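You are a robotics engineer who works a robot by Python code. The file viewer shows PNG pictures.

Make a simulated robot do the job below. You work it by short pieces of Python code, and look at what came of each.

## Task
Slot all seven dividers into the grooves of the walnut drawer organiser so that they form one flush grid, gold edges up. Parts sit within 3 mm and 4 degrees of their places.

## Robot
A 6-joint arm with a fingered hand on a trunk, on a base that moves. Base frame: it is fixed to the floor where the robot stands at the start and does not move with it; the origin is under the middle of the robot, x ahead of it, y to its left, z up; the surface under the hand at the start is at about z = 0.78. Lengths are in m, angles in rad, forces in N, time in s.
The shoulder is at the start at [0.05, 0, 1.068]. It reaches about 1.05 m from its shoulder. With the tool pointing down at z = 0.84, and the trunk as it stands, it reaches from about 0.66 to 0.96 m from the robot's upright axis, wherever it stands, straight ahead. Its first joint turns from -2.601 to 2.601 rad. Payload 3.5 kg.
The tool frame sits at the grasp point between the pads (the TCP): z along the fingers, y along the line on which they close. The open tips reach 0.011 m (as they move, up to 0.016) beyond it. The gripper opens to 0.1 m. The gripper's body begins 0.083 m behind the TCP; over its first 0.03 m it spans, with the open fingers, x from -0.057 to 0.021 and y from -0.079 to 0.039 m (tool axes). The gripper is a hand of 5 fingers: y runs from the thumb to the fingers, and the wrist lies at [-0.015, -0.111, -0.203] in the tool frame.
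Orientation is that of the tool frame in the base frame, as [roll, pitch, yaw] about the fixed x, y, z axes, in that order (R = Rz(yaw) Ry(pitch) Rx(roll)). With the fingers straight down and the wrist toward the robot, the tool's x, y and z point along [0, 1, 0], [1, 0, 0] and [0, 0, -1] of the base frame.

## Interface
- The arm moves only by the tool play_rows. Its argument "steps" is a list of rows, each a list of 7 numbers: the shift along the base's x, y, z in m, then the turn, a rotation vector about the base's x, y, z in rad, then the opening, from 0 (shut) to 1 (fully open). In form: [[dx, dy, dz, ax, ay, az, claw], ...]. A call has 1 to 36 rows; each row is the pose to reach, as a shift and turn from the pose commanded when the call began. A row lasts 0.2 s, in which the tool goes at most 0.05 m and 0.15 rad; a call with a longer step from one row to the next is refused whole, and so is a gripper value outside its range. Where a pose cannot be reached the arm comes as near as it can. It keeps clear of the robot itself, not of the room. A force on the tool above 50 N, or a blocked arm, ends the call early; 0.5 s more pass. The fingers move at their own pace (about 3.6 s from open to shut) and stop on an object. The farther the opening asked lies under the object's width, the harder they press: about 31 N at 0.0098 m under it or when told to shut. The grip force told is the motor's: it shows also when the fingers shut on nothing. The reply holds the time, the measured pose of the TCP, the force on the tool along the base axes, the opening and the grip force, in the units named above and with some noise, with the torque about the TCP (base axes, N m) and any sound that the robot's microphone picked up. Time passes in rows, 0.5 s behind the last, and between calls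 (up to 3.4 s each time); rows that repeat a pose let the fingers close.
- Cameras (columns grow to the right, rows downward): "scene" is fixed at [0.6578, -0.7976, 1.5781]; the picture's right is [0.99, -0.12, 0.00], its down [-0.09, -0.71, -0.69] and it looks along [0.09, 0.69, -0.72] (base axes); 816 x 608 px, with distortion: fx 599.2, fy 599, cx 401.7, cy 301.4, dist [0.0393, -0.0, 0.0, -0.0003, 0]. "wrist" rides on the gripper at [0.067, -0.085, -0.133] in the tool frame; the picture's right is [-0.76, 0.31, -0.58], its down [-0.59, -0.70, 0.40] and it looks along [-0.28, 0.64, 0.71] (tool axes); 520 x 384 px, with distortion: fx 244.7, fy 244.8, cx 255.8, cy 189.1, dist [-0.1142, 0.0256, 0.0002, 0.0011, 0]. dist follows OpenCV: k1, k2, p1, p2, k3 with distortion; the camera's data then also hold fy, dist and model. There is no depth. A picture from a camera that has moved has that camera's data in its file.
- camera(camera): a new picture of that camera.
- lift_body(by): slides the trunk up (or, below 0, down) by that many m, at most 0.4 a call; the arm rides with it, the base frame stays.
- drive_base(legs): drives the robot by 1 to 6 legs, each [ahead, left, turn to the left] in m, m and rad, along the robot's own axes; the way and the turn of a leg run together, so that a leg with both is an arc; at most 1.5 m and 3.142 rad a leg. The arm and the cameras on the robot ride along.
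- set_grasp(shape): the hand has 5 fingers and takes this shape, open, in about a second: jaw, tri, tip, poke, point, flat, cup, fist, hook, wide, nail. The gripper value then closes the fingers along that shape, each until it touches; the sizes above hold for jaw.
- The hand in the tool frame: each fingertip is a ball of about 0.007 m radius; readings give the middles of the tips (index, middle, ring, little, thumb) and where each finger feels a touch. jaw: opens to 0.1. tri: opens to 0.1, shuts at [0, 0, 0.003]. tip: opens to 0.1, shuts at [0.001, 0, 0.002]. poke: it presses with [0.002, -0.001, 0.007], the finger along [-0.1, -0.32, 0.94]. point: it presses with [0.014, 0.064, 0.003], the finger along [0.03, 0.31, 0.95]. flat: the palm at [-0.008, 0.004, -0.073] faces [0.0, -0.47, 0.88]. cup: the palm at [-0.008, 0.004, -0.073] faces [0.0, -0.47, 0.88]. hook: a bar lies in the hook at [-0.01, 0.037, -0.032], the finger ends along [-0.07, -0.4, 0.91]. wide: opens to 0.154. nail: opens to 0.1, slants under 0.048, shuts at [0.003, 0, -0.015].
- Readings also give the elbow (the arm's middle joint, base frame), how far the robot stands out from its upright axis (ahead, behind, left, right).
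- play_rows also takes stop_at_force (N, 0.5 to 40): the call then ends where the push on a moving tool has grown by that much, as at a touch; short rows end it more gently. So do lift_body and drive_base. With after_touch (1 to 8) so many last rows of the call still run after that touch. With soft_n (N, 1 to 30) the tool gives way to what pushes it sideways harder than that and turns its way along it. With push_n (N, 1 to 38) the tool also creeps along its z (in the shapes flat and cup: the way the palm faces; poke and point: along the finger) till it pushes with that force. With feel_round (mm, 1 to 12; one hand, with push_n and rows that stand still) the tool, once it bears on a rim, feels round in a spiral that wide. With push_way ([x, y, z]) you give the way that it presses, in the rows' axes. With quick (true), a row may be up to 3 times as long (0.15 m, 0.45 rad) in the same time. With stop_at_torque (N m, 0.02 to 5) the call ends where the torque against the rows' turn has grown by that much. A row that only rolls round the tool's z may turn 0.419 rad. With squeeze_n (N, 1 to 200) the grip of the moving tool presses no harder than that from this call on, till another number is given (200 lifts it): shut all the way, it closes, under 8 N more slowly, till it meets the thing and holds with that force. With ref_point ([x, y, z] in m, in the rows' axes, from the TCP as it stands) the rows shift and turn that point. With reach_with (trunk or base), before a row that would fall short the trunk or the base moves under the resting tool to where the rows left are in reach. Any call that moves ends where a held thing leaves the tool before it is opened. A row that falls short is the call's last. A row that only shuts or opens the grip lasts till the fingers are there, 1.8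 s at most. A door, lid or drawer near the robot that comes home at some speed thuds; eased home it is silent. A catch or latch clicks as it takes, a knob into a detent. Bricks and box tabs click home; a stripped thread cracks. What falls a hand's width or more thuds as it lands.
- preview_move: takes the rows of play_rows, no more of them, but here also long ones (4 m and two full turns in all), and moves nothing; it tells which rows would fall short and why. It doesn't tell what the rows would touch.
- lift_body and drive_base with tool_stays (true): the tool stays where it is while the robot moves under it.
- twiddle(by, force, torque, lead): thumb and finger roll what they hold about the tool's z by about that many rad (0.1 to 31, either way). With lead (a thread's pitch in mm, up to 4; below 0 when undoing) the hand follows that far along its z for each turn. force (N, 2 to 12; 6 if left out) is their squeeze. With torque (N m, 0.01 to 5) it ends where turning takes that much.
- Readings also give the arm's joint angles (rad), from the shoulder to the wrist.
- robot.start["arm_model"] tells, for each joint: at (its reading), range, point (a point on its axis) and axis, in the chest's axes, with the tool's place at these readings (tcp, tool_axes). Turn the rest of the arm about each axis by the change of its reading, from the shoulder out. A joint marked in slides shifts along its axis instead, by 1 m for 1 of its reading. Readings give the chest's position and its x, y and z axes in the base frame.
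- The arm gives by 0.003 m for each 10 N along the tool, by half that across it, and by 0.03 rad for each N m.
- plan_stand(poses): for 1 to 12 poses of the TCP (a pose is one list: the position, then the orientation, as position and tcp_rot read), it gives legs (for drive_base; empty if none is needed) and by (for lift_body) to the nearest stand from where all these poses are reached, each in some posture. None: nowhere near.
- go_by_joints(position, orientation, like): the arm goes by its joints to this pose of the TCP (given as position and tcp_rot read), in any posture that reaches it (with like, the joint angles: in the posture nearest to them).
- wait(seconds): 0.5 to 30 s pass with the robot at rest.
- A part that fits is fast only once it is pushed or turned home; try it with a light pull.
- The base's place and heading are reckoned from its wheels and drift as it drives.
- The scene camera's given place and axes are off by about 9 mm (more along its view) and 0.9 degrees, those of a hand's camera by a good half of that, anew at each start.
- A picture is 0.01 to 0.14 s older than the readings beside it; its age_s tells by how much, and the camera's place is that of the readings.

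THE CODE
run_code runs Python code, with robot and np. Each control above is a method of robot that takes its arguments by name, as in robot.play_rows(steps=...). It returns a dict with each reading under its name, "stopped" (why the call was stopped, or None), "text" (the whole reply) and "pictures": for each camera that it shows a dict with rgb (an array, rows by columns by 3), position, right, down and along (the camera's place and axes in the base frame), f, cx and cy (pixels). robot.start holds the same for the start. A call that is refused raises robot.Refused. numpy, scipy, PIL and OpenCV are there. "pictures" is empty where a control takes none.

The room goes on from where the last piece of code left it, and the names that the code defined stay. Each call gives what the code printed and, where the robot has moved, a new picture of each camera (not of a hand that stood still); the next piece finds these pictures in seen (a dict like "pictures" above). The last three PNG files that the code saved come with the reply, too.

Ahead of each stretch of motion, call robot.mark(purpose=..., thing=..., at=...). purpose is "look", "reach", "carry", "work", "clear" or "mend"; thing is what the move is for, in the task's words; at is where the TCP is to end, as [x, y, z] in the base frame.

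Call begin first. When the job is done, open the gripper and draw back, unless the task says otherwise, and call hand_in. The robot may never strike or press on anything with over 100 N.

Request:
begin()

```text
The code runs in /workdir/runs/start0.
time_s: 0.0
position: [0.6733, 0.3133, 1.0298]
tcp_rot: [-3.141, 0.002, 1.571]
ft_force: [-0.9, -1.5, 0.5]
torque: [0.02, 0.0, 0.01]
finger_gap: 0.1
gripper_force: 0.1
shape: jaw
fingertips: [[0.0061, 0.0548, 0.0005], [-0.0112, 0.057, 0.0037], [-0.0282, 0.0571, -0.0002], [-0.0428, 0.0533, -0.0215], [0.0003, -0.0585, 0.0032]]
joint angles: [-0.525, 1.843, 0.0, 0.136, -0.319, -1.279, 0.529]
elbow: [0.4791, 0.246, 1.2069]
trunk travel left (down, up): [-0.563, 0.147]
robot x, y, heading: [-0.0019, -0.0017, -0.002]
stands out: [0.744, 0.31, 0.398, 0.31]
chest position: [-0.0008, 0.002, 1.0669]
chest axes: [[1.0, 0.0, 0.0007], [0.0, 1.0, -0.0013], [-0.0007, 0.0013, 1.0]]
at 0 s; pictures: scene, wrist
```

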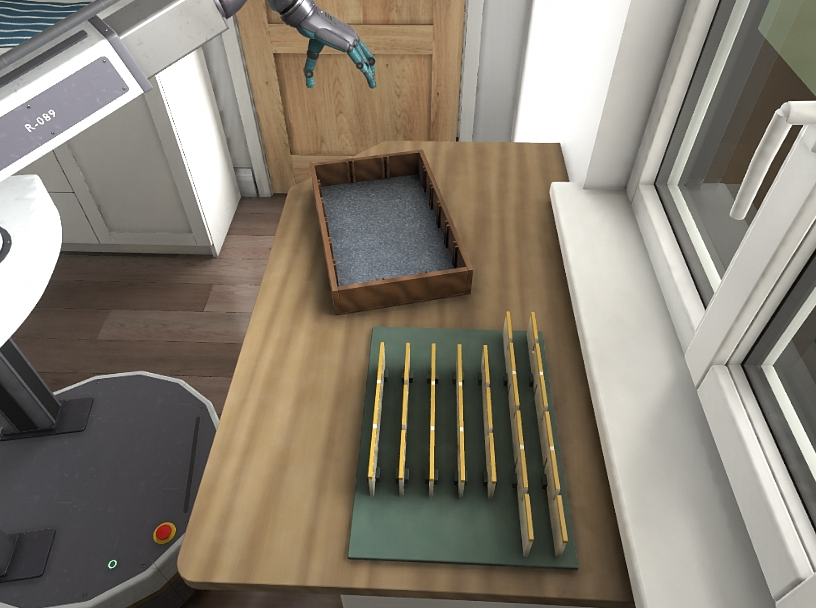

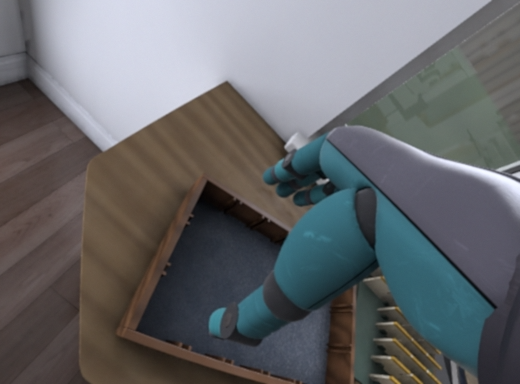

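```python
import cv2, os
from PIL import Image
s=robot.start
print(s.keys())
for k,v in s.items():
    if k not in('pictures',): print(k, v)
for k,p in s['pictures'].items():
    print(k,{a:b for a,b in p.items() if a!='rgb'})
print(os.getcwd(), os.listdir('.'))
def crop(img,x0,y0,x1,y1,sc,name):
    c=img[y0:y1,x0:x1]
    c=cv2.resize(c,None,fx=sc,fy=sc,interpolation=cv2.INTER_CUBIC)
    Image.fromarray(c).save(name)
sc=s['pictures']['scene']['rgb']
crop(sc,290,135,490,325,5,'a.png')
crop(sc,340,295,590,575,4,'b.png')
crop(s['pictures']['wrist']['rgb'],100,150,480,384,3,'c.png')
```

```text
dict_keys(['stopped', 'text', 'time_s', 'position', 'tcp_rot', 'ft_force', 'torque', 'finger_gap', 'gripper_force', 'shape', 'fingertips', 'joint angles', 'elbow', 'trunk travel left (down, up)', 'robot x, y, heading', 'stands out', 'chest position', 'chest axes', 'pictures', 'arm_model'])
stopped None
text time_s: 0.0
position: [0.6733, 0.3133, 1.0298]
tcp_rot: [-3.141, 0.002, 1.571]
ft_force: [-0.9, -1.5, 0.5]
torque: [0.02, 0.0, 0.01]
finger_gap: 0.1
gripper_force: 0.1
shape: jaw
fingertips: [[0.0061, 0.0548, 0.0005], [-0.0112, 0.057, 0.0037], [-0.0282, 0.0571, -0.0002], [-0.0428, 0.0533, -0.0215], [0.0003, -0.0585, 0.0032]]
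joint angles: [-0.525, 1.843, 0.0, 0.136, -0.319, -1.279, 0.529]
elbow: [0.4791, 0.246, 1.2069]
trunk travel left (down, up): [-0.563, 0.147]
robot x, y, heading: [-0.0019, -0.0017, -0.002]
stands out: [0.744, 0.31, 0.398, 0.31]
chest position: [-0.0008, 0.002, 1.0669]
chest axes: [[1.0, 0.0, 0.0007], [0.0, 1.0, -0.0013], [-0.0007, 0.0013, 1.0]]
time_s 0.0
position [0.6733, 0.3133, 1.0298]
tcp_rot [-3.141, 0.002, 1.571]
ft_force [-0.9, -1.5, 0.5]
torque [0.02, 0.0, 0.01]
finger_gap 0.1
gripper_force 0.1
shape jaw
fingertips [[0.0061, 0.0548, 0.0005], [-0.0112, 0.057, 0.0037], [-0.0282, 0.0571, -0.0002], [-0.0428, 0.0533, -0.0215], [0.0003, -0.0585, 0.0032]]
joint angles [-0.525, 1.843, 0.0, 0.136, -0.319, -1.279, 0.529]
elbow [0.4791, 0.246, 1.2069]
trunk travel left (down, up) [-0.563, 0.147]
robot x, y, heading [-0.0019, -0.0017, -0.002]
stands out [0.744, 0.31, 0.398, 0.31]
chest position [-0.0008, 0.002, 1.0669]
chest axes [[1.0, 0.0, 0.0007], [0.0, 1.0, -0.0013], [-0.0007, 0.0013, 1.0]]
arm_model {'at': [-0.52482, 1.84272, 0.0, 0.13526, -0.31992, -1.27933, 0.52814], 'range': [[-2.56563, 2.56563], [0.66323, 2.40855], [0.0, 0.0], [0.0, 0.33161], [-2.86234, 2.86234], [-2.00713, 2.00713], [-3.00197, 3.00197]], 'point': [[0.0506, -0.0012, -0.1297], [0.0507, -0.0014, 0.0003], [0.3509, 0.1722, 0.097], [0.4804, 0.2471, 0.1387], [0.4804, 0.2471, 0.1387], [0.5638, 0.2953, 0.1656], [0.6029, 0.2954, 0.1136]], 'axis': [[-0.0007, 0.0013, -1.0], [0.501, -0.8655, -0.0015], [0.0, 0.0, 0.0], [0.8338, 0.4822, 0.2686], [0.8338, 0.4822, 0.2686], [0.4027, -0.8642, 0.3016], [0.6013, 0.0013, -0.799]], 'slides': [False, False, False, True, False, False, False], 'tcp': [0.6749, 0.3106, -0.0374], 'tool_axes': [[-0.0001, 1.0, 0.0016], [1.0, 0.0001, -0.0007], [-0.0007, 0.0016, -1.0]]}
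scene {'position': array([ 0.6578, -0.7976,  1.5781]), 'right': array([ 0.9925, -0.1224,  0.    ]), 'down': array([-0.0881, -0.7142, -0.6944]), 'along': array([ 0.085 ,  0.6892, -0.7196]), 'f': 599.2, 'cx': 401.7, 'cy': 301.4, 'fy': 599.0, 'dist': array([ 0.0393, -0.    ,  0.    , -0.0003,  0.    ]), 'model': 'radial', 'age_s': 0.024}
wrist {'position': array([0.5873, 0.3794, 1.1631]), 'right': array([ 0.3059, -0.7558,  0.579 ]), 'down': array([-0.7023, -0.5897, -0.3989]), 'along': array([ 0.6428, -0.2846, -0.7111]), 'f': 244.7, 'cx': 255.8, 'cy': 189.1, 'fy': 244.8, 'dist': array([-0.1142,  0.0256,  0.0002,  0.0011,  0.    ]), 'model': 'radial', 'age_s': 0.044}
/workdir/runs/start0 ['now.json', '.link', '.new', '.mark', '.shown', 'printed.txt', 'pics']
at 0 s; pictures: a.png, b.png, c.png
```

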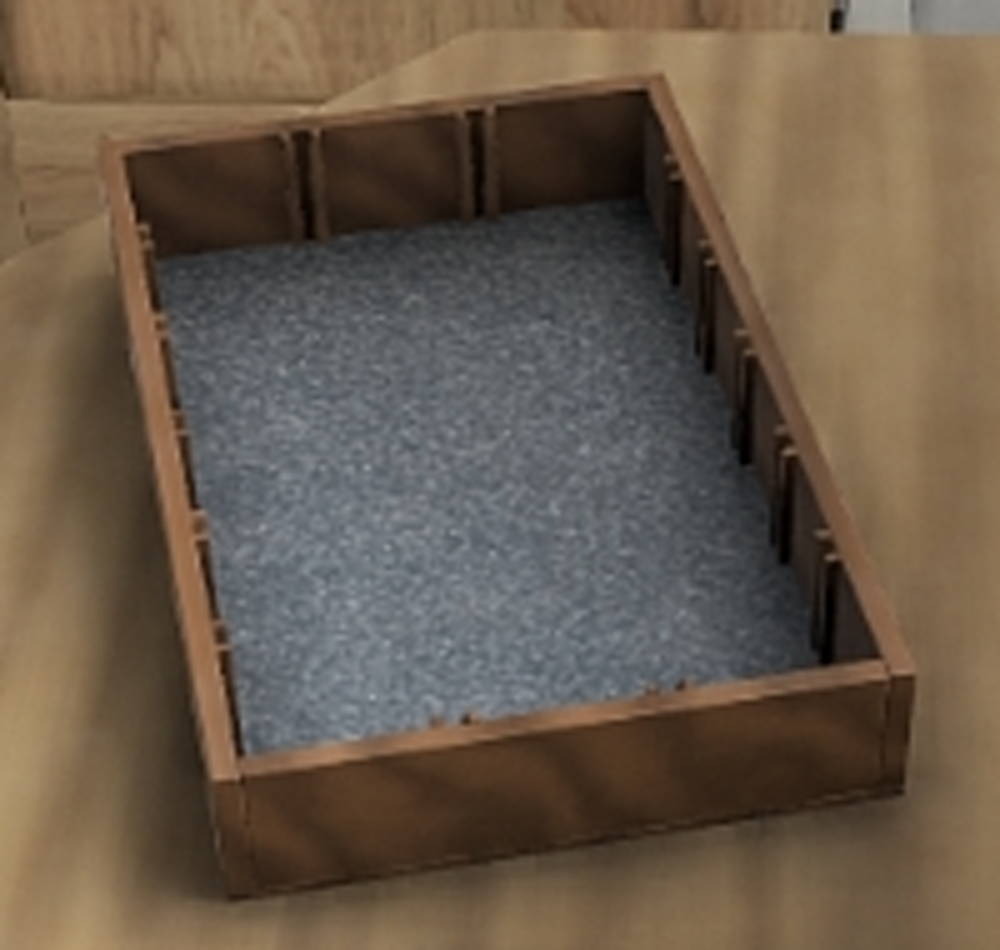

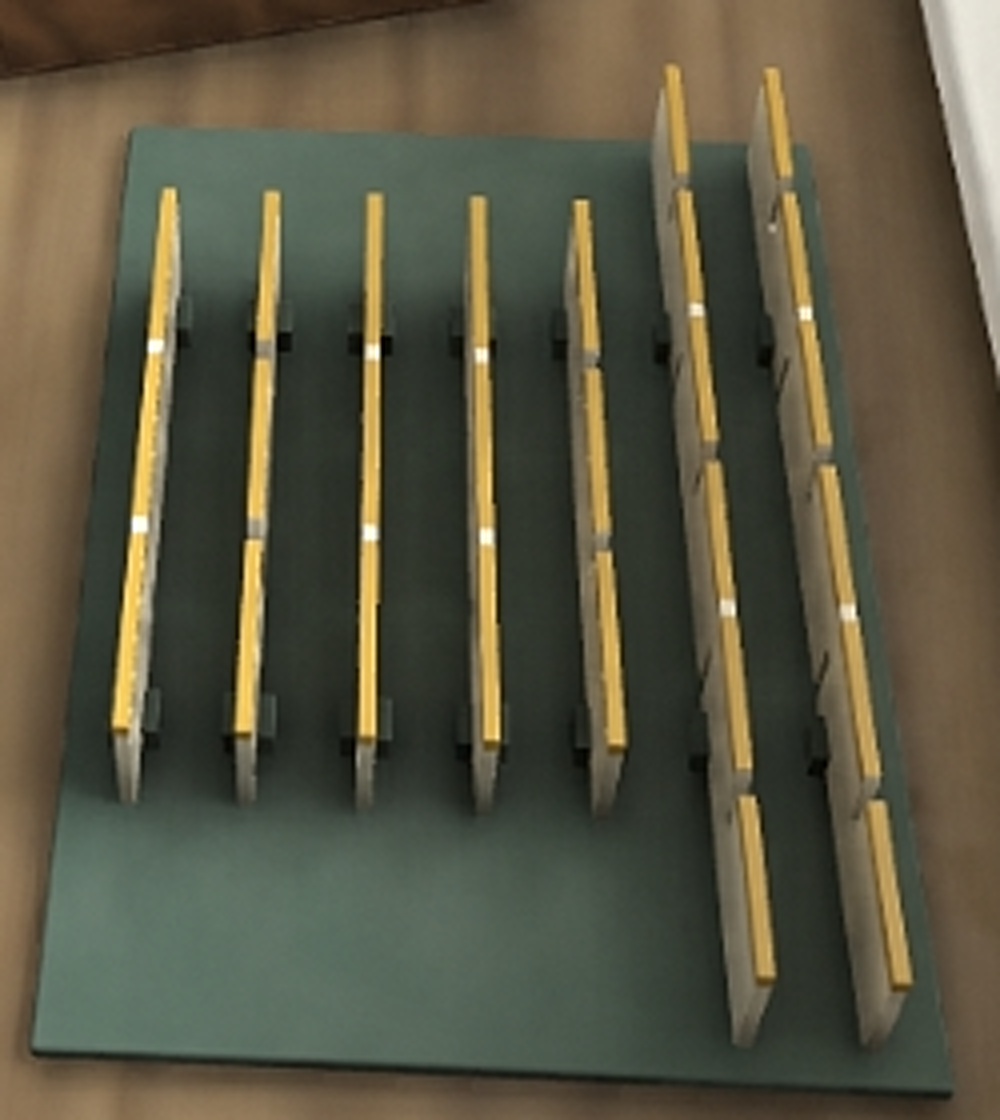

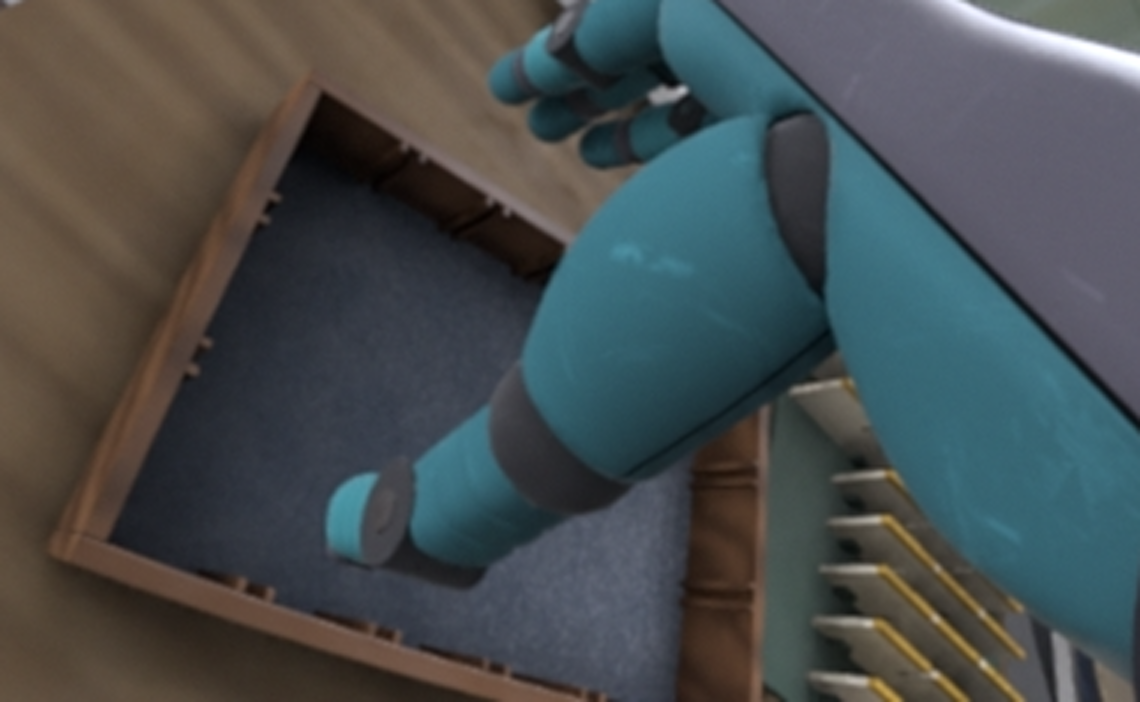

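```python
import time
def grab(cam,n=12):
    ims=[]
    for i in range(n):
        r=robot.camera(camera=cam)
        p=r['pictures'][cam]
        ims.append(p['rgb'].astype(np.float32))
    q=dict(p); q['rgb']=np.clip(np.mean(ims,0)+.5,0,255).astype(np.uint8); q['f32']=np.mean(ims,0); q['r']={k:v for k,v in r.items() if k!='pictures'}
    return q
t=time.time()
S0=grab('scene',16); W0=grab('wrist',16)
print(time.time()-t, S0['r'])
crop(S0['rgb'],300,140,480,320,6,'a.png')
crop(S0['rgb'],480,300,580,440,8,'b.png')
crop(S0['rgb'],480,425,580,565,8,'c.png')
```

```text
13.274365186691284 {'stopped': None, 'text': 'taken', 'taken': ''}
at 0 s; pictures: a.png, b.png, c.png
```

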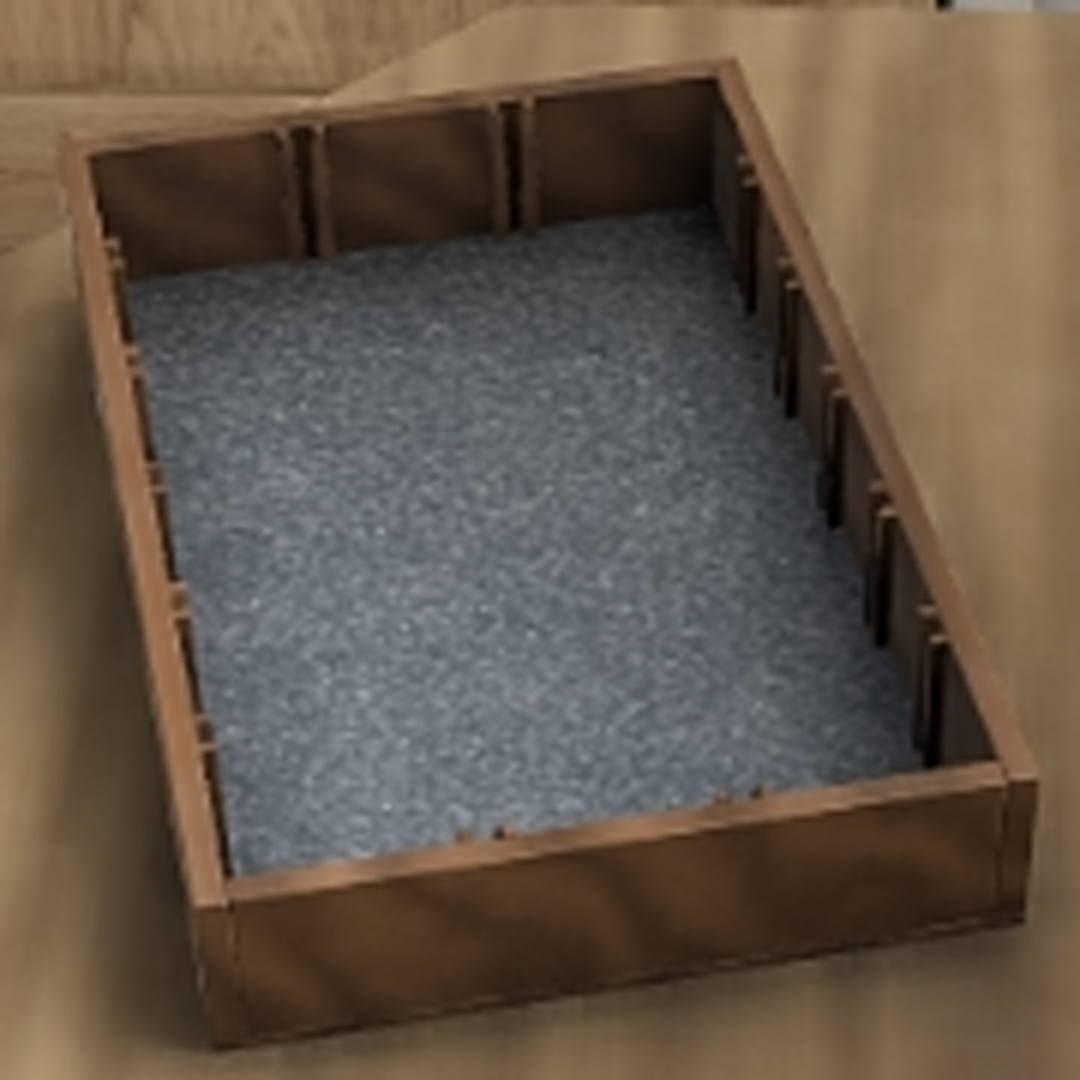

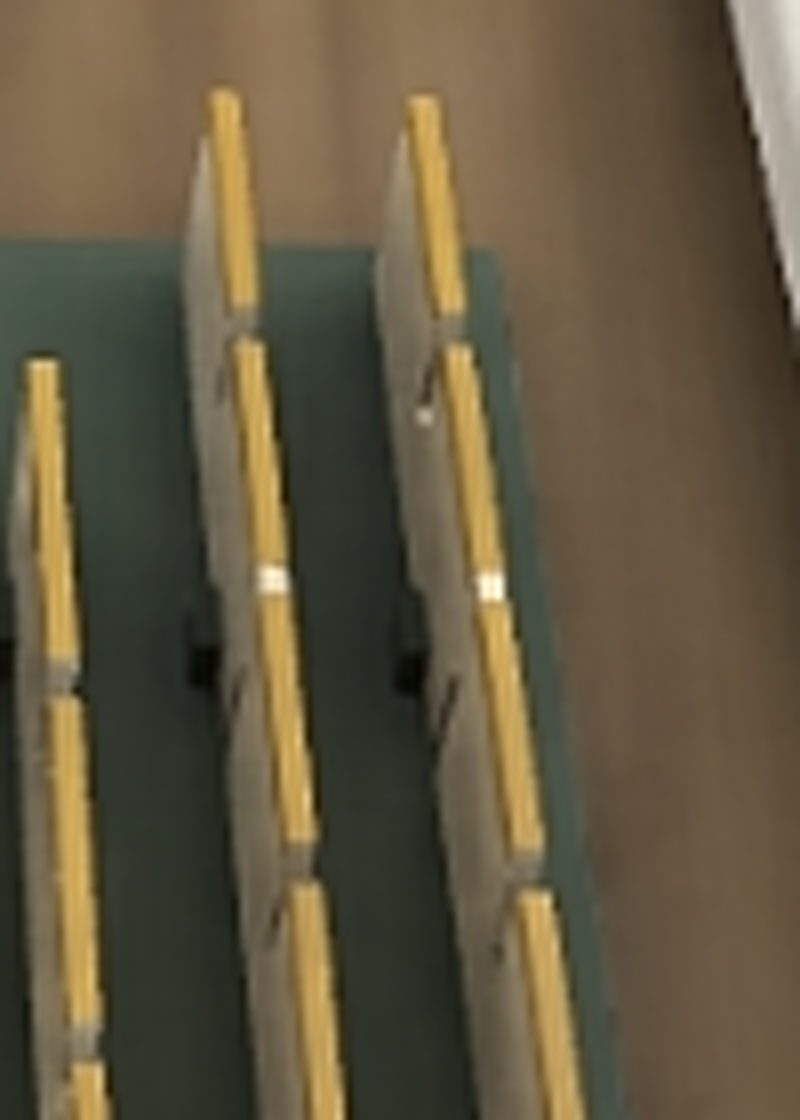

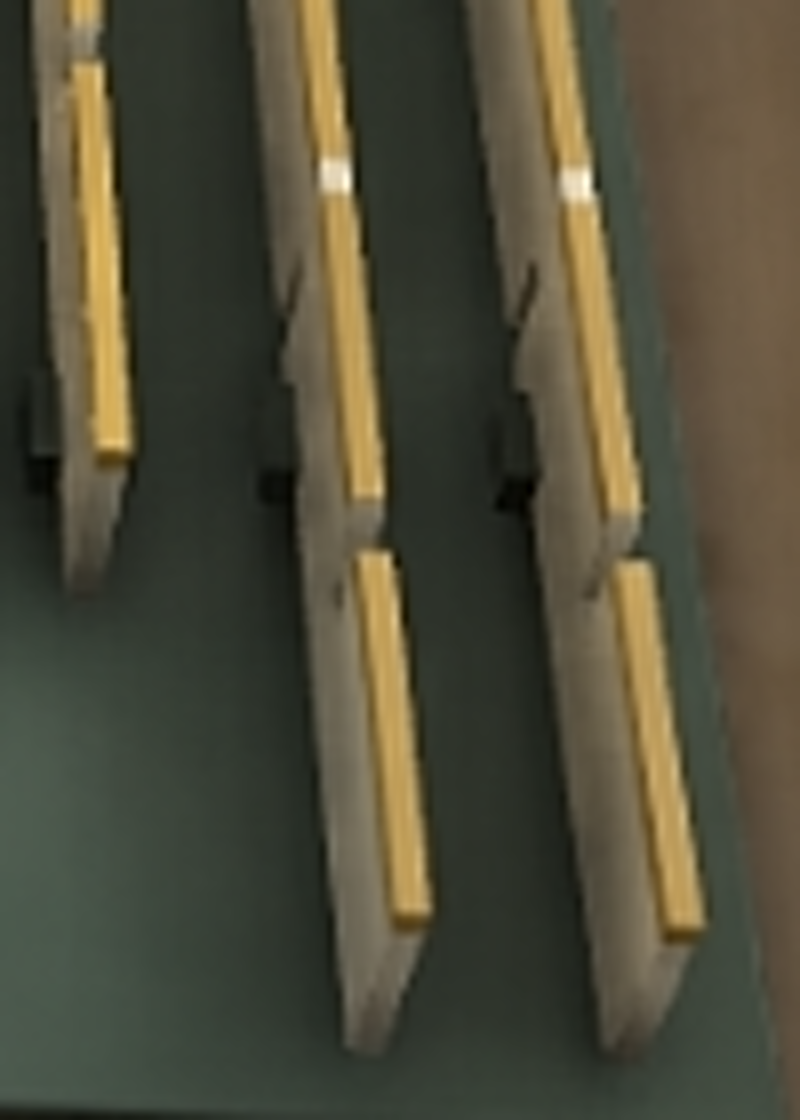

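```python
from scipy.spatial.transform import Rotation as Rot
from scipy.optimize import least_squares
np.set_printoptions(precision=4,suppress=True,linewidth=150)
def camof(p):
    R=np.array([p['right'],p['down'],p['along']]).T
    u,_,vt=np.linalg.svd(R); R=u@vt
    return dict(R=R,t=np.array(p['position'],float),K=np.array([[p['f'],0,p['cx']],[0,p['fy'],p['cy']],[0,0,1.]]),d=np.array(p['dist'],float))
def proj(c,P):
    P=np.atleast_2d(np.array(P,float)); X=(P-c['t'])@c['R']
    x=X[:,0]/X[:,2]; y=X[:,1]/X[:,2]; r2=x*x+y*y; k1,k2,p1,p2,k3=c['d']
    f=1+k1*r2+k2*r2*r2+k3*r2**3
    xd=x*f+2*p1*x*y+p2*(r2+2*x*x); yd=y*f+p1*(r2+2*y*y)+2*p2*x*y
    return np.stack([c['K'][0,0]*xd+c['K'][0,2],c['K'][1,1]*yd+c['K'][1,2]],1)
def rays(c,uv):
    uv=np.atleast_2d(np.array(uv,float))
    n=cv2.undistortPointsIter(uv.reshape(-1,1,2),c['K'],c['d'],None,None,(cv2.TERM_CRITERIA_COUNT|cv2.TERM_CRITERIA_EPS,100,1e-10)).reshape(-1,2)
    d=np.c_[n,np.ones(len(n))]@c['R'].T
    return d/np.linalg.norm(d,axis=1)[:,None]
def bp(c,uv,z):
    d=rays(c,uv); return c['t']+d*((z-c['t'][2])/d[:,2])[:,None]
cs=camof(S0); cw0=camof(W0)
def un(p,x0,y0,sc): return (np.array(p,float)+.5)/sc-.5+[x0,y0]
top=un([[62,136],[735,57],[1038,779],[193,908]],300,140,6)
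bot=un([[1024,921],[214,1050]],300,140,6)
print(bp(cs,bot,0.78))
for z in(0.83,0.84,0.85):
    P=bp(cs,top,z); print(z,P,np.linalg.norm(P-np.roll(P,1,0),axis=1))
ends=un([[170,188],[121,730],[272,192],[243,733],[375,194],[367,738],[478,197],[492,742],[581,200],[617,746],[672,66],[766,977],[771,68],[902,984]],340,295,4)
for z in(0.83,0.84):
    P=bp(cs,ends,z).reshape(-1,2,3); print(P.reshape(-1,6),np.linalg.norm(P[:,0]-P[:,1],axis=1))
crop(S0['rgb'],355,330,505,420,7,'a.png')
crop(S0['rgb'],355,415,505,505,7,'b.png')
crop(W0['rgb'],340,260,470,384,8,'c.png')
```

```text
[[ 0.8823 -0.0275  0.78  ]
 [ 0.6285 -0.0514  0.78  ]]
0.83 [[ 0.596   0.3715  0.83  ]
 [ 0.8519  0.3947  0.83  ]
 [ 0.8847 -0.0163  0.83  ]
 [ 0.6269 -0.0405  0.83  ]] [0.4132 0.2569 0.4123 0.259 ]
0.84 [[ 0.5969  0.3559  0.84  ]
 [ 0.8493  0.3788  0.84  ]
 [ 0.8817 -0.0268  0.84  ]
 [ 0.6273 -0.0506  0.84  ]] [0.4077 0.2535 0.4068 0.2555]
0.85 [[ 0.5977  0.3403  0.85  ]
 [ 0.8467  0.3628  0.85  ]
 [ 0.8787 -0.0372  0.85  ]
 [ 0.6277 -0.0608  0.85  ]] [0.4021 0.2501 0.4013 0.2521]
[[ 0.7034 -0.1676  0.83    0.6633 -0.4028  0.83  ]
 [ 0.7443 -0.1748  0.83    0.7039 -0.409   0.83  ]
 [ 0.7857 -0.181   0.83    0.7451 -0.4158  0.83  ]
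 [ 0.8269 -0.1877  0.83    0.7866 -0.4223  0.83  ]
 [ 0.868  -0.1943  0.83    0.8279 -0.4288  0.83  ]
 [ 0.9227 -0.1261  0.83    0.8561 -0.5098  0.83  ]
 [ 0.9642 -0.1324  0.83    0.8974 -0.5167  0.83  ]] [0.2386 0.2376 0.2383 0.2381 0.2379 0.3894 0.3901]
[[ 0.7028 -0.176   0.84    0.6632 -0.4081  0.84  ]
 [ 0.7432 -0.1831  0.84    0.7033 -0.4142  0.84  ]
 [ 0.784  -0.1892  0.84    0.744  -0.421   0.84  ]
 [ 0.8247 -0.1958  0.84    0.7848 -0.4274  0.84  ]
 [ 0.8652 -0.2023  0.84    0.8256 -0.4337  0.84  ]
 [ 0.9192 -0.1351  0.84    0.8534 -0.5136  0.84  ]
 [ 0.9601 -0.1413  0.84    0.8942 -0.5205  0.84  ]] [0.2354 0.2344 0.2352 0.235  0.2347 0.3842 0.3849]
at 0 s; pictures: a.png, b.png, c.png
```

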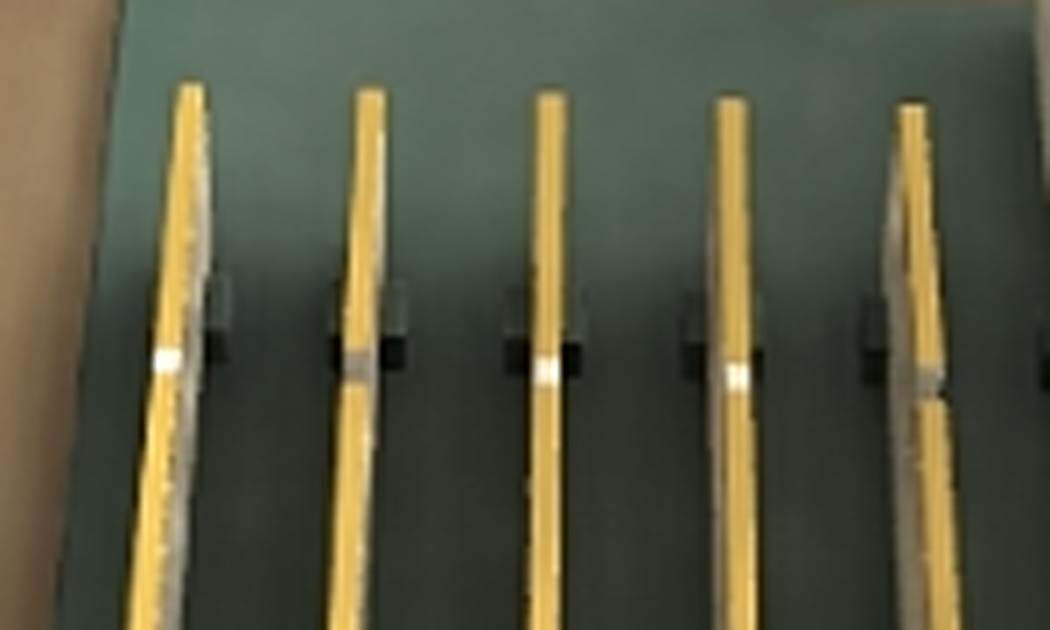

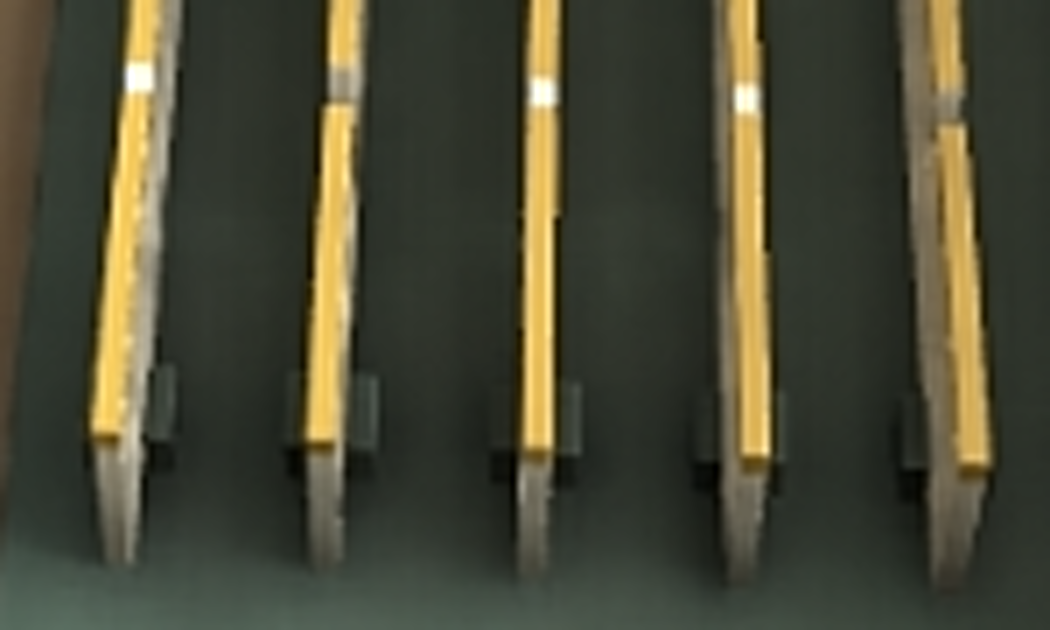

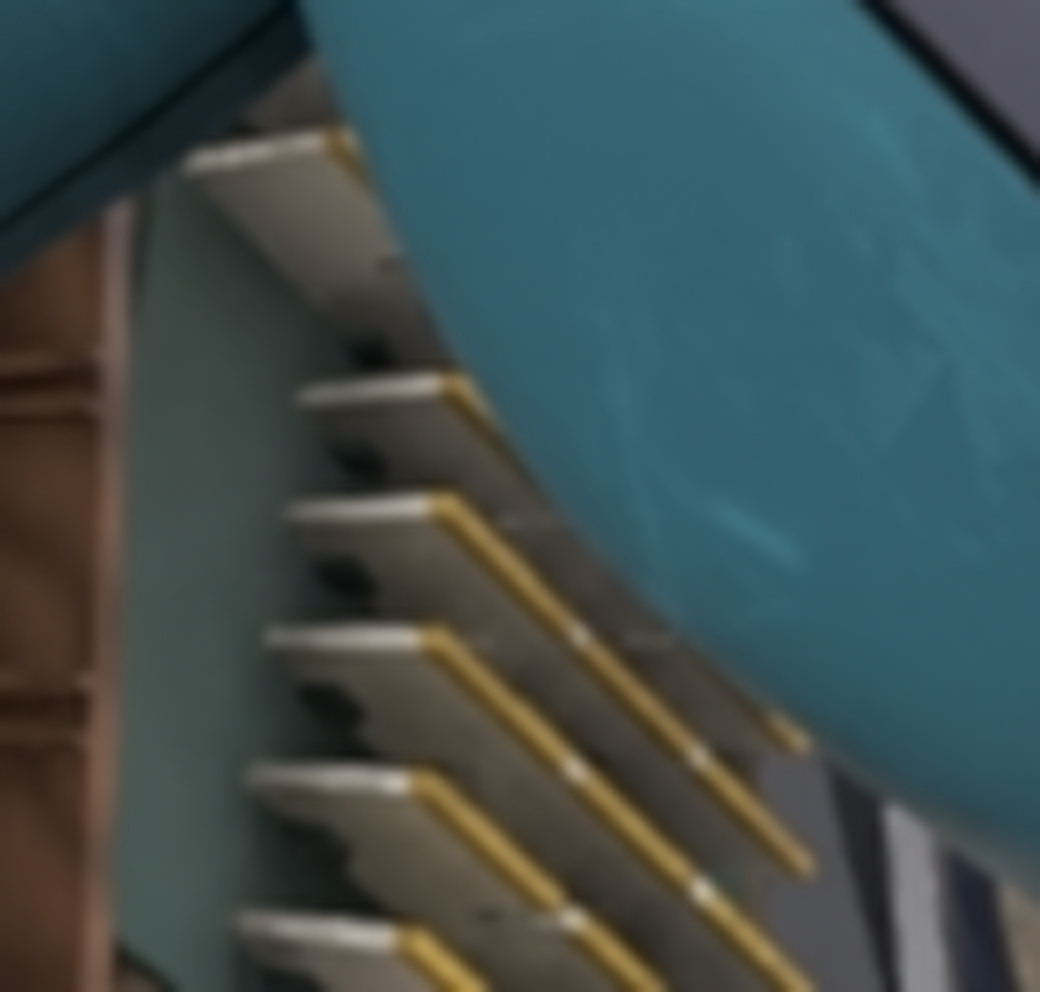

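```python
for i in range(5):
    p=robot.camera(camera='wrist')['pictures']['wrist']; print(p['position'],p['right'],p['along'],p['age_s'])
d2r=np.pi/180
poses=[[0.935,-0.307,0.825,np.pi,0,80.3*d2r],[0.935,-0.307,0.93,np.pi,0,80.3*d2r],[0.683,-0.29,0.825,np.pi,0,80.3*d2r],
[0.70,0.19,0.825,np.pi,0,94.7*d2r],[0.70,0.19,0.93,np.pi,0,94.7*d2r],[0.728,0.295,0.825,np.pi,0,4.7*d2r],[0.75,0.035,0.825,np.pi,0,4.7*d2r],[0.75,0.035,0.93,np.pi,0,4.7*d2r]]
print(robot.plan_stand(poses=poses))
am=s['arm_model']
def fk(q):
    T=np.eye(4)
    for i in range(7):
        dq=q[i]-am['at'][i]; a=np.array(am['axis'][i]); p=np.array(am['point'][i]); M=np.eye(4)
        if am['slides'][i]: M[:3,3]=a*dq
        elif np.linalg.norm(a)>0:
            R=Rot.from_rotvec(a/np.linalg.norm(a)*dq).as_matrix(); M[:3,:3]=R; M[:3,3]=p-R@p
        T=T@M
    return T[:3,:3]@np.array(am['tcp'])+T[:3,3], T[:3,:3]@np.array(am['tool_axes']).T
def Rdown(th): return Rot.from_euler('xyz',[np.pi,0,th]).as_matrix()
def ik(P,R,chest,q0=None):
    q0=np.array(am['at']) if q0 is None else q0
    def f(q):
        p,r=fk(q); return np.r_[p+chest-P,0.3*Rot.from_matrix(r@R.T).as_rotvec(),q[2]]
    return least_squares(f,q0).x
for ch in ([0,0,1.067],[0.045,0,1.067]):
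    for p in poses: print(ch,np.round(p,2),ik(np.array(p[:3]),Rdown(p[5]),np.array(ch)))
print('table',bp(cs,[[178,572],[288,192],[560,143],[630,604]],0.78))
for z in (0.8,0.85,0.9,0.95): print('sill',bp(cs,[[551,186],[600,420],[640,600]],z).ravel())
crop(W0['rgb'],0,0,520,384,2,'a.png')
crop(W0['rgb'],110,160,300,384,5,'b.png')
```

```text
[0.5873 0.3794 1.1631] [ 0.3059 -0.7558  0.579 ] [ 0.6428 -0.2846 -0.7111] 0.044
[0.5873 0.3794 1.1631] [ 0.3059 -0.7558  0.579 ] [ 0.6428 -0.2846 -0.7111] 0.044
[0.5873 0.3794 1.1631] [ 0.3059 -0.7558  0.579 ] [ 0.6428 -0.2846 -0.7111] 0.044
[0.5873 0.3794 1.1631] [ 0.3059 -0.7558  0.579 ] [ 0.6428 -0.2846 -0.7111] 0.044
[0.5873 0.3794 1.1631] [ 0.3059 -0.7558  0.579 ] [ 0.6428 -0.2846 -0.7111] 0.044
{'stopped': None, 'text': 'legs: [[0.075, 0.0, 0.0]]\nby: 0.0', 'legs': [[0.075, 0.0, 0.0]], 'by': 0.0, 'pictures': {}}
[0, 0, 1.067] [ 0.94 -0.31  0.82  3.14  0.    1.4 ] [ 0.3723  1.5245  0.      0.3498  0.1555 -0.8935 -0.2614]
[0, 0, 1.067] [ 0.94 -0.31  0.93  3.14  0.    1.4 ] [ 0.3722  1.651   0.      0.3515  0.1421 -1.0186 -0.2383]
[0, 0, 1.067] [ 0.68 -0.29  0.82  3.14  0.    1.4 ] [ 0.5006  1.5058  0.      0.1142  0.2516 -0.9011 -0.4267]
[0, 0, 1.067] [0.7  0.19 0.82 3.14 0.   1.65] [-0.3008  1.5015  0.      0.0863 -0.1726 -0.8743  0.2863]
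[0, 0, 1.067] [0.7  0.19 0.93 3.14 0.   1.65] [-0.301   1.6867  0.      0.0887 -0.152  -1.0571  0.2502]
[0, 0, 1.067] [0.73 0.3  0.82 3.14 0.   0.08] [-0.5561  1.5196 -0.      0.2902 -0.5846 -1.8066  1.9891]
[0, 0, 1.067] [0.75 0.04 0.82 3.14 0.   0.08] [-0.213   1.5143 -0.      0.212  -0.6411 -1.6039  1.7098]
[0, 0, 1.067] [0.75 0.04 0.93 3.14 0.   0.08] [-0.2132  1.6659  0.      0.214  -0.6497 -1.7253  1.6184]
[0.045, 0, 1.067] [ 0.94 -0.31  0.82  3.14  0.    1.4 ] [ 0.3931  1.522   0.      0.3081  0.1713 -0.8944 -0.2882]
[0.045, 0, 1.067] [ 0.94 -0.31  0.93  3.14  0.    1.4 ] [ 0.393   1.6551 -0.      0.3099  0.156  -1.0258 -0.2616]
[0.045, 0, 1.067] [ 0.68 -0.29  0.82  3.14  0.    1.4 ] [ 0.5396  1.5011  0.      0.0752  0.2795 -0.9068 -0.4761]
[0.045, 0, 1.067] [0.7  0.19 0.82 3.14 0.   1.65] [-0.3263  1.4958  0.      0.0436 -0.1926 -0.8733  0.3203]
[0.045, 0, 1.067] [0.7  0.19 0.93 3.14 0.   1.65] [-0.3266  1.6961  0.      0.0462 -0.1681 -1.0704  0.2772]
[0.045, 0, 1.067] [0.73 0.3  0.82 3.14 0.   0.08] [-0.5886  1.5169  0.      0.2524 -0.5758 -1.8222  2.0186]
[0.045, 0, 1.067] [0.75 0.04 0.82 3.14 0.   0.08] [-0.2277  1.5104  0.      0.1681 -0.6398 -1.6096  1.7239]
[0.045, 0, 1.067] [0.75 0.04 0.93 3.14 0.   0.08] [-0.2279  1.6723 -0.      0.1703 -0.6499 -1.7392  1.6263]
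table [[ 0.4098 -0.4751  0.78  ]
 [ 0.5411  0.3359  0.78  ]
 [ 1.2063  0.4582  0.78  ]
 [ 0.9678 -0.582   0.78  ]]
sill [ 1.12    0.2586  0.8     1.0161 -0.3358  0.8     0.9737 -0.5844  0.8   ]
sill [ 1.0903  0.1907  0.85    0.9931 -0.3654  0.85    0.9534 -0.5981  0.85  ]
sill [ 1.0606  0.1229  0.9     0.9701 -0.3951  0.9     0.9331 -0.6118  0.9   ]
sill [ 1.0309  0.055   0.95    0.947  -0.4248  0.95    0.9128 -0.6255  0.95  ]
at 0 s; pictures: scene, wrist, a.png, b.png
```

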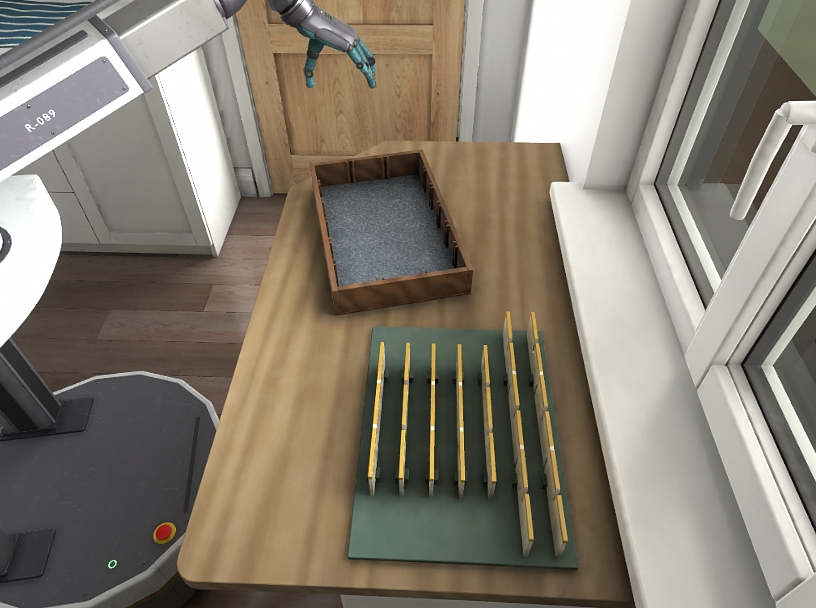

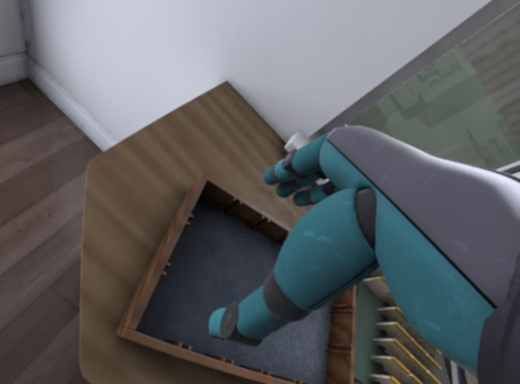

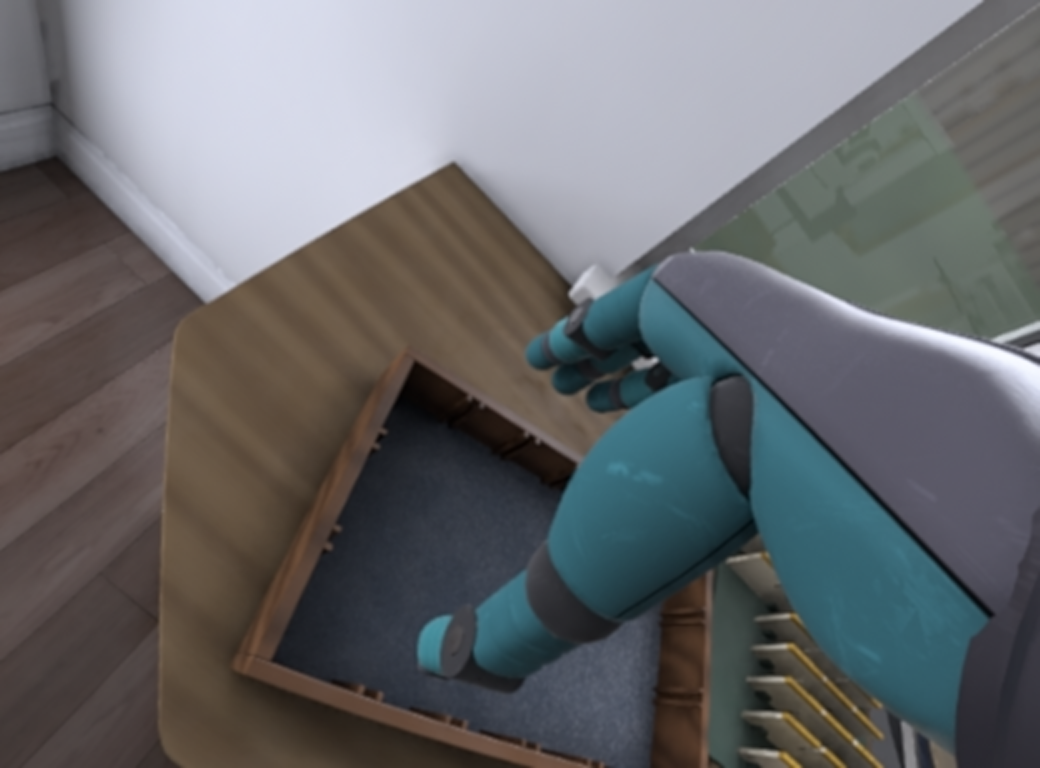

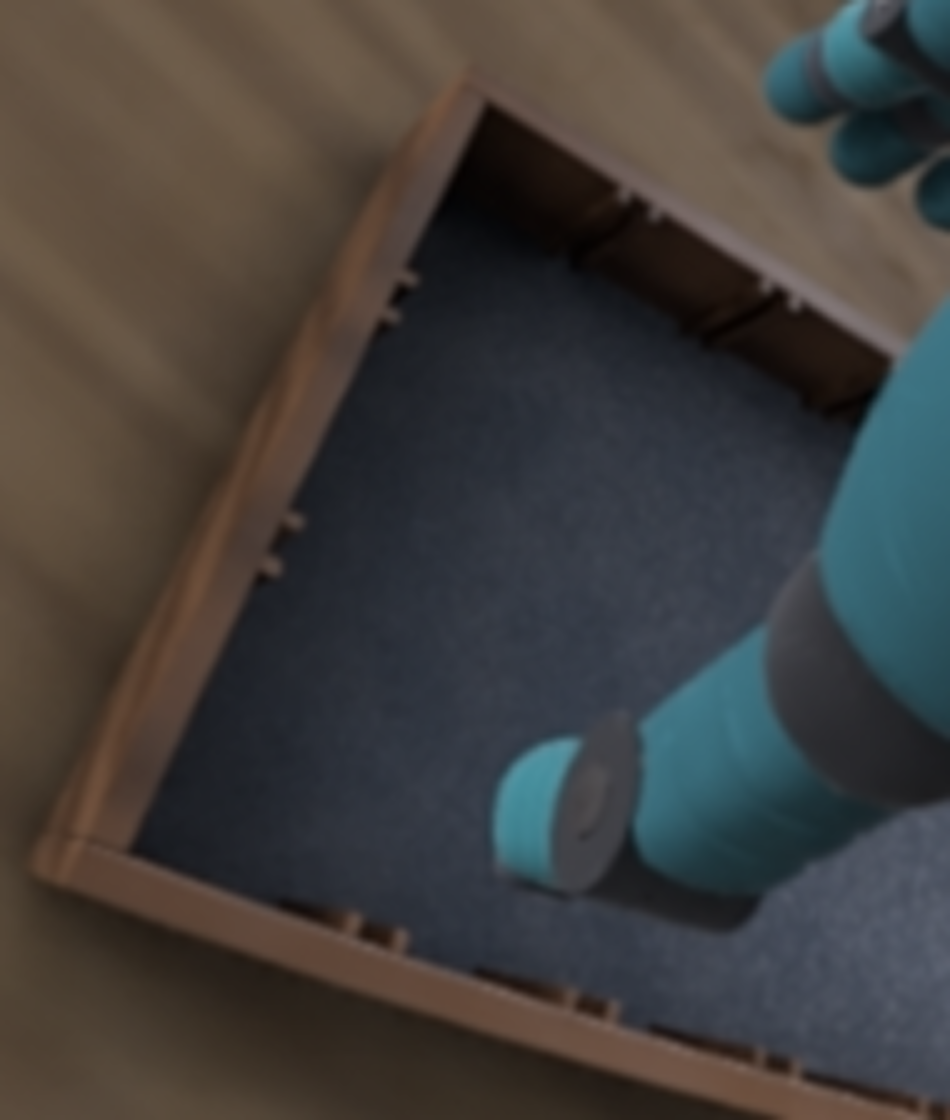

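```python
def Rz(a): return Rot.from_rotvec([0,0,a]).as_matrix()
def adj(c,d):
    o=dict(c); o['t']=c['t']+c['R']@d[:3]; o['R']=c['R']@Rot.from_rotvec(d[3:6]).as_matrix(); return o
class Par:
    def __init__(s): s.v={}; s.m={}; s.s={}
    def add(s,k,v,sig):
        s.v[k]=np.array(v,float); s.m[k]=np.array(v,float); s.s[k]=np.ones(len(v))*sig
    def solve(s,fun,keys=None,loss='soft_l1',verbose=True,nfev=30):
        keys=list(s.v) if keys is None else keys
        idx=np.cumsum([0]+[len(s.v[k]) for k in keys])
        x0=np.concatenate([s.v[k] for k in keys]); m=np.concatenate([s.m[k] for k in keys]); sg=np.concatenate([s.s[k] for k in keys])
        def put(x):
            for i,k in enumerate(keys): s.v[k]=x[idx[i]:idx[i+1]].copy()
        def f(x):
            put(x); r=fun(s.v)
            if loss: r=np.sign(r)*np.sqrt(np.log1p(r*r/2)*2)
            return np.r_[r,(x-m)/sg]
        o=least_squares(f,x0,x_scale=np.minimum(sg,0.01),max_nfev=nfev); put(o.x)
        C=np.linalg.inv(o.jac.T@o.jac); sd=np.sqrt(np.diag(C))
        s.sd={k:sd[idx[i]:idx[i+1]] for i,k in enumerate(keys)}
        if verbose:
            for k in keys: print(k,s.v[k],'+-',np.round(s.sd[k]*1000,1))
        return o
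PP=Par()
PP.add('cs',np.zeros(6),[.007,.007,.011,.011,.011,.011]); PP.add('cw',np.zeros(6),[.004,.004,.006,.007,.007,.007])
PP.add('box',[0.739,0.165,0.08,0.84],.1); PP.add('bd',[0.127,0.203,0.008,0.06],.02)
PP.add('rack',[0.764,-0.305,-0.17,0.84],.1); PP.add('rd',[0.0415,0.1175,0.192,0.04,0.065],.02)
def B(v,P): b=v['box']; return np.array(P)@Rz(b[2]).T+[b[0],b[1],b[3]]
def RK(v,P): b=v['rack']; return np.array(P)@Rz(b[2]).T+[b[0],b[1],b[3]]
topin=un([[88,155],[717,77],[1000,760],[225,879]],300,140,6)
wb=un([[30,872],[470,66],[131,851],[487,103]],110,160,5)
wr=un([[410,935],[418,779],[432,636],[440,503],[453,381],[568,917],[573,768],[700,888],[580,635],[698,755],[808,868]],340,260,8)
Rt0=Rot.from_euler('xyz',s['tcp_rot']).as_matrix(); tips0=np.array(s['fingertips'])@Rt0.T+s['position']
def fun(v):
    a=adj(cs,v['cs']); w=adj(cw0,v['cw']); W,L,t,H=v['bd']; sp,ls,ll,px,py=v['rd']
    r=[]
    r.append(proj(a,B(v,[[-W,L,0],[W,L,0],[W,-L,0],[-W,-L,0]]))-top)
    r.append(proj(a,B(v,[[-W+t,L-t,0],[W-t,L-t,0],[W-t,-L+t,0],[-W+t,-L+t,0]]))-topin)
    r.append(proj(a,B(v,[[W,-L,-H],[-W,-L,-H]]))-bot)
    r.append(proj(w,B(v,[[-W,L,0],[W,L,0],[-W+t,L-t,0],[W-t,L-t,0]]))-wb)
    E=[[(i-2)*sp,e*(ls if i<5 else ll),0] for i in range(7) for e in(1,-1)]
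    r.append(proj(a,RK(v,E))-ends)
    E=[[(i-2)*sp,ls,0] for i in range(5)]+[[-sp,px,0],[0,px,0],[0,-px,0],[sp,px,0],[sp,-px,0],[sp,-ls,0]]
    r.append(proj(w,RK(v,E))-wr)
    return np.r_[np.concatenate(r).ravel()/0.4,(v['box'][3]-H-0.78)/0.004]
o=PP.solve(fun); print(np.round(fun(PP.v)*.4,1))
print(proj(adj(cs,PP.v['cs']),tips0),proj(adj(cw0,PP.v['cw']),tips0))
def tri(cams,uvs):
    A=np.zeros((3,3)); b=np.zeros(3)
    for c,u in zip(cams,uvs):
        d=rays(c,u)[0]; M=np.eye(3)-np.outer(d,d); A+=M; b+=M@c['t']
    P=np.linalg.solve(A,b); return P,[proj(c,P)[0]-u for c,u in zip(cams,uvs)]
a=adj(cs,PP.v['cs']); w=adj(cw0,PP.v['cw'])
print('table corner',tri([a,w],[[560,143],[227,80.5]])); print('sill',tri([a,w],[[553,183],[288,142]]))
crop(S0['rgb'],270,0,400,100,8,'a.png')
```

```text
cs [ 0.0021  0.0044  0.006  -0.0072 -0.0088  0.0106] +- [5.5 5.2 9.3 3.6 3.7 3.9]
cw [ 0.0003 -0.0006 -0.0038  0.004  -0.0031  0.0069] +- [3.6 3.7 4.6 4.4 4.  4.1]
box [0.7301 0.1417 0.0787 0.8402] +- [4.3 3.9 4.9 3.2]
bd [0.125  0.1976 0.0099 0.0602] +- [1.  1.7 0.4 1. ]
rack [ 0.7547 -0.3165 -0.1712  0.8404] +- [4.5 5.4 4.8 3.4]
rd [0.0405 0.115  0.1875 0.0374 0.065 ] +- [ 0.3  0.9  1.5  0.8 20. ]
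[-0.6  1.   0.3  0.1  0.1 -0.1  0.3  0.   0.1 -0.1 -0.1 -0.3 -0.5  0.1 -0.  -0.   0.   0.   0.1 -0.   7.1  0.2  0.6  0.  -0.5 -1.5  0.   0.1 -0.1
  0.1 -0.1 -0.4 -0.  -0.2  0.2 -0.  -0.1 -0.   0.1 -0.1 -0.1 -0.1 -0.1  0.1  0.1 -0.1 -0.1  0.3 -0.2  0.1  0.1  0.1 -0.1  0.2  0.   0.  -0.   0.3
  0.6  0.   0.3 -0.2  0.5 -0.1 -0.  -0.1 -0.  -0.5 -0.1  0.  -0.5  0.  -0.5  0.  -0.5 -0.1  0.2  0.3 -0. ]
[[368.7858  75.9893]
 [370.8141  81.7327]
 [371.5674  83.9746]
 [369.6451  76.7732]
 [310.0053  82.8035]] [[269.0798 178.7108]
 [282.2026 190.3558]
 [298.9967 199.648 ]
 [327.9933 203.2912]
 [221.0736 318.9088]]
table corner (array([1.1899, 0.4311, 0.7749]), [array([ 0.5083, -0.88  ]), array([-0.2901,  0.8182])])
sill (array([1.0981, 0.2136, 0.8182]), [array([ 0.0232, -0.0312]), array([-0.0124,  0.0282])])
at 0 s; pictures: a.png
```

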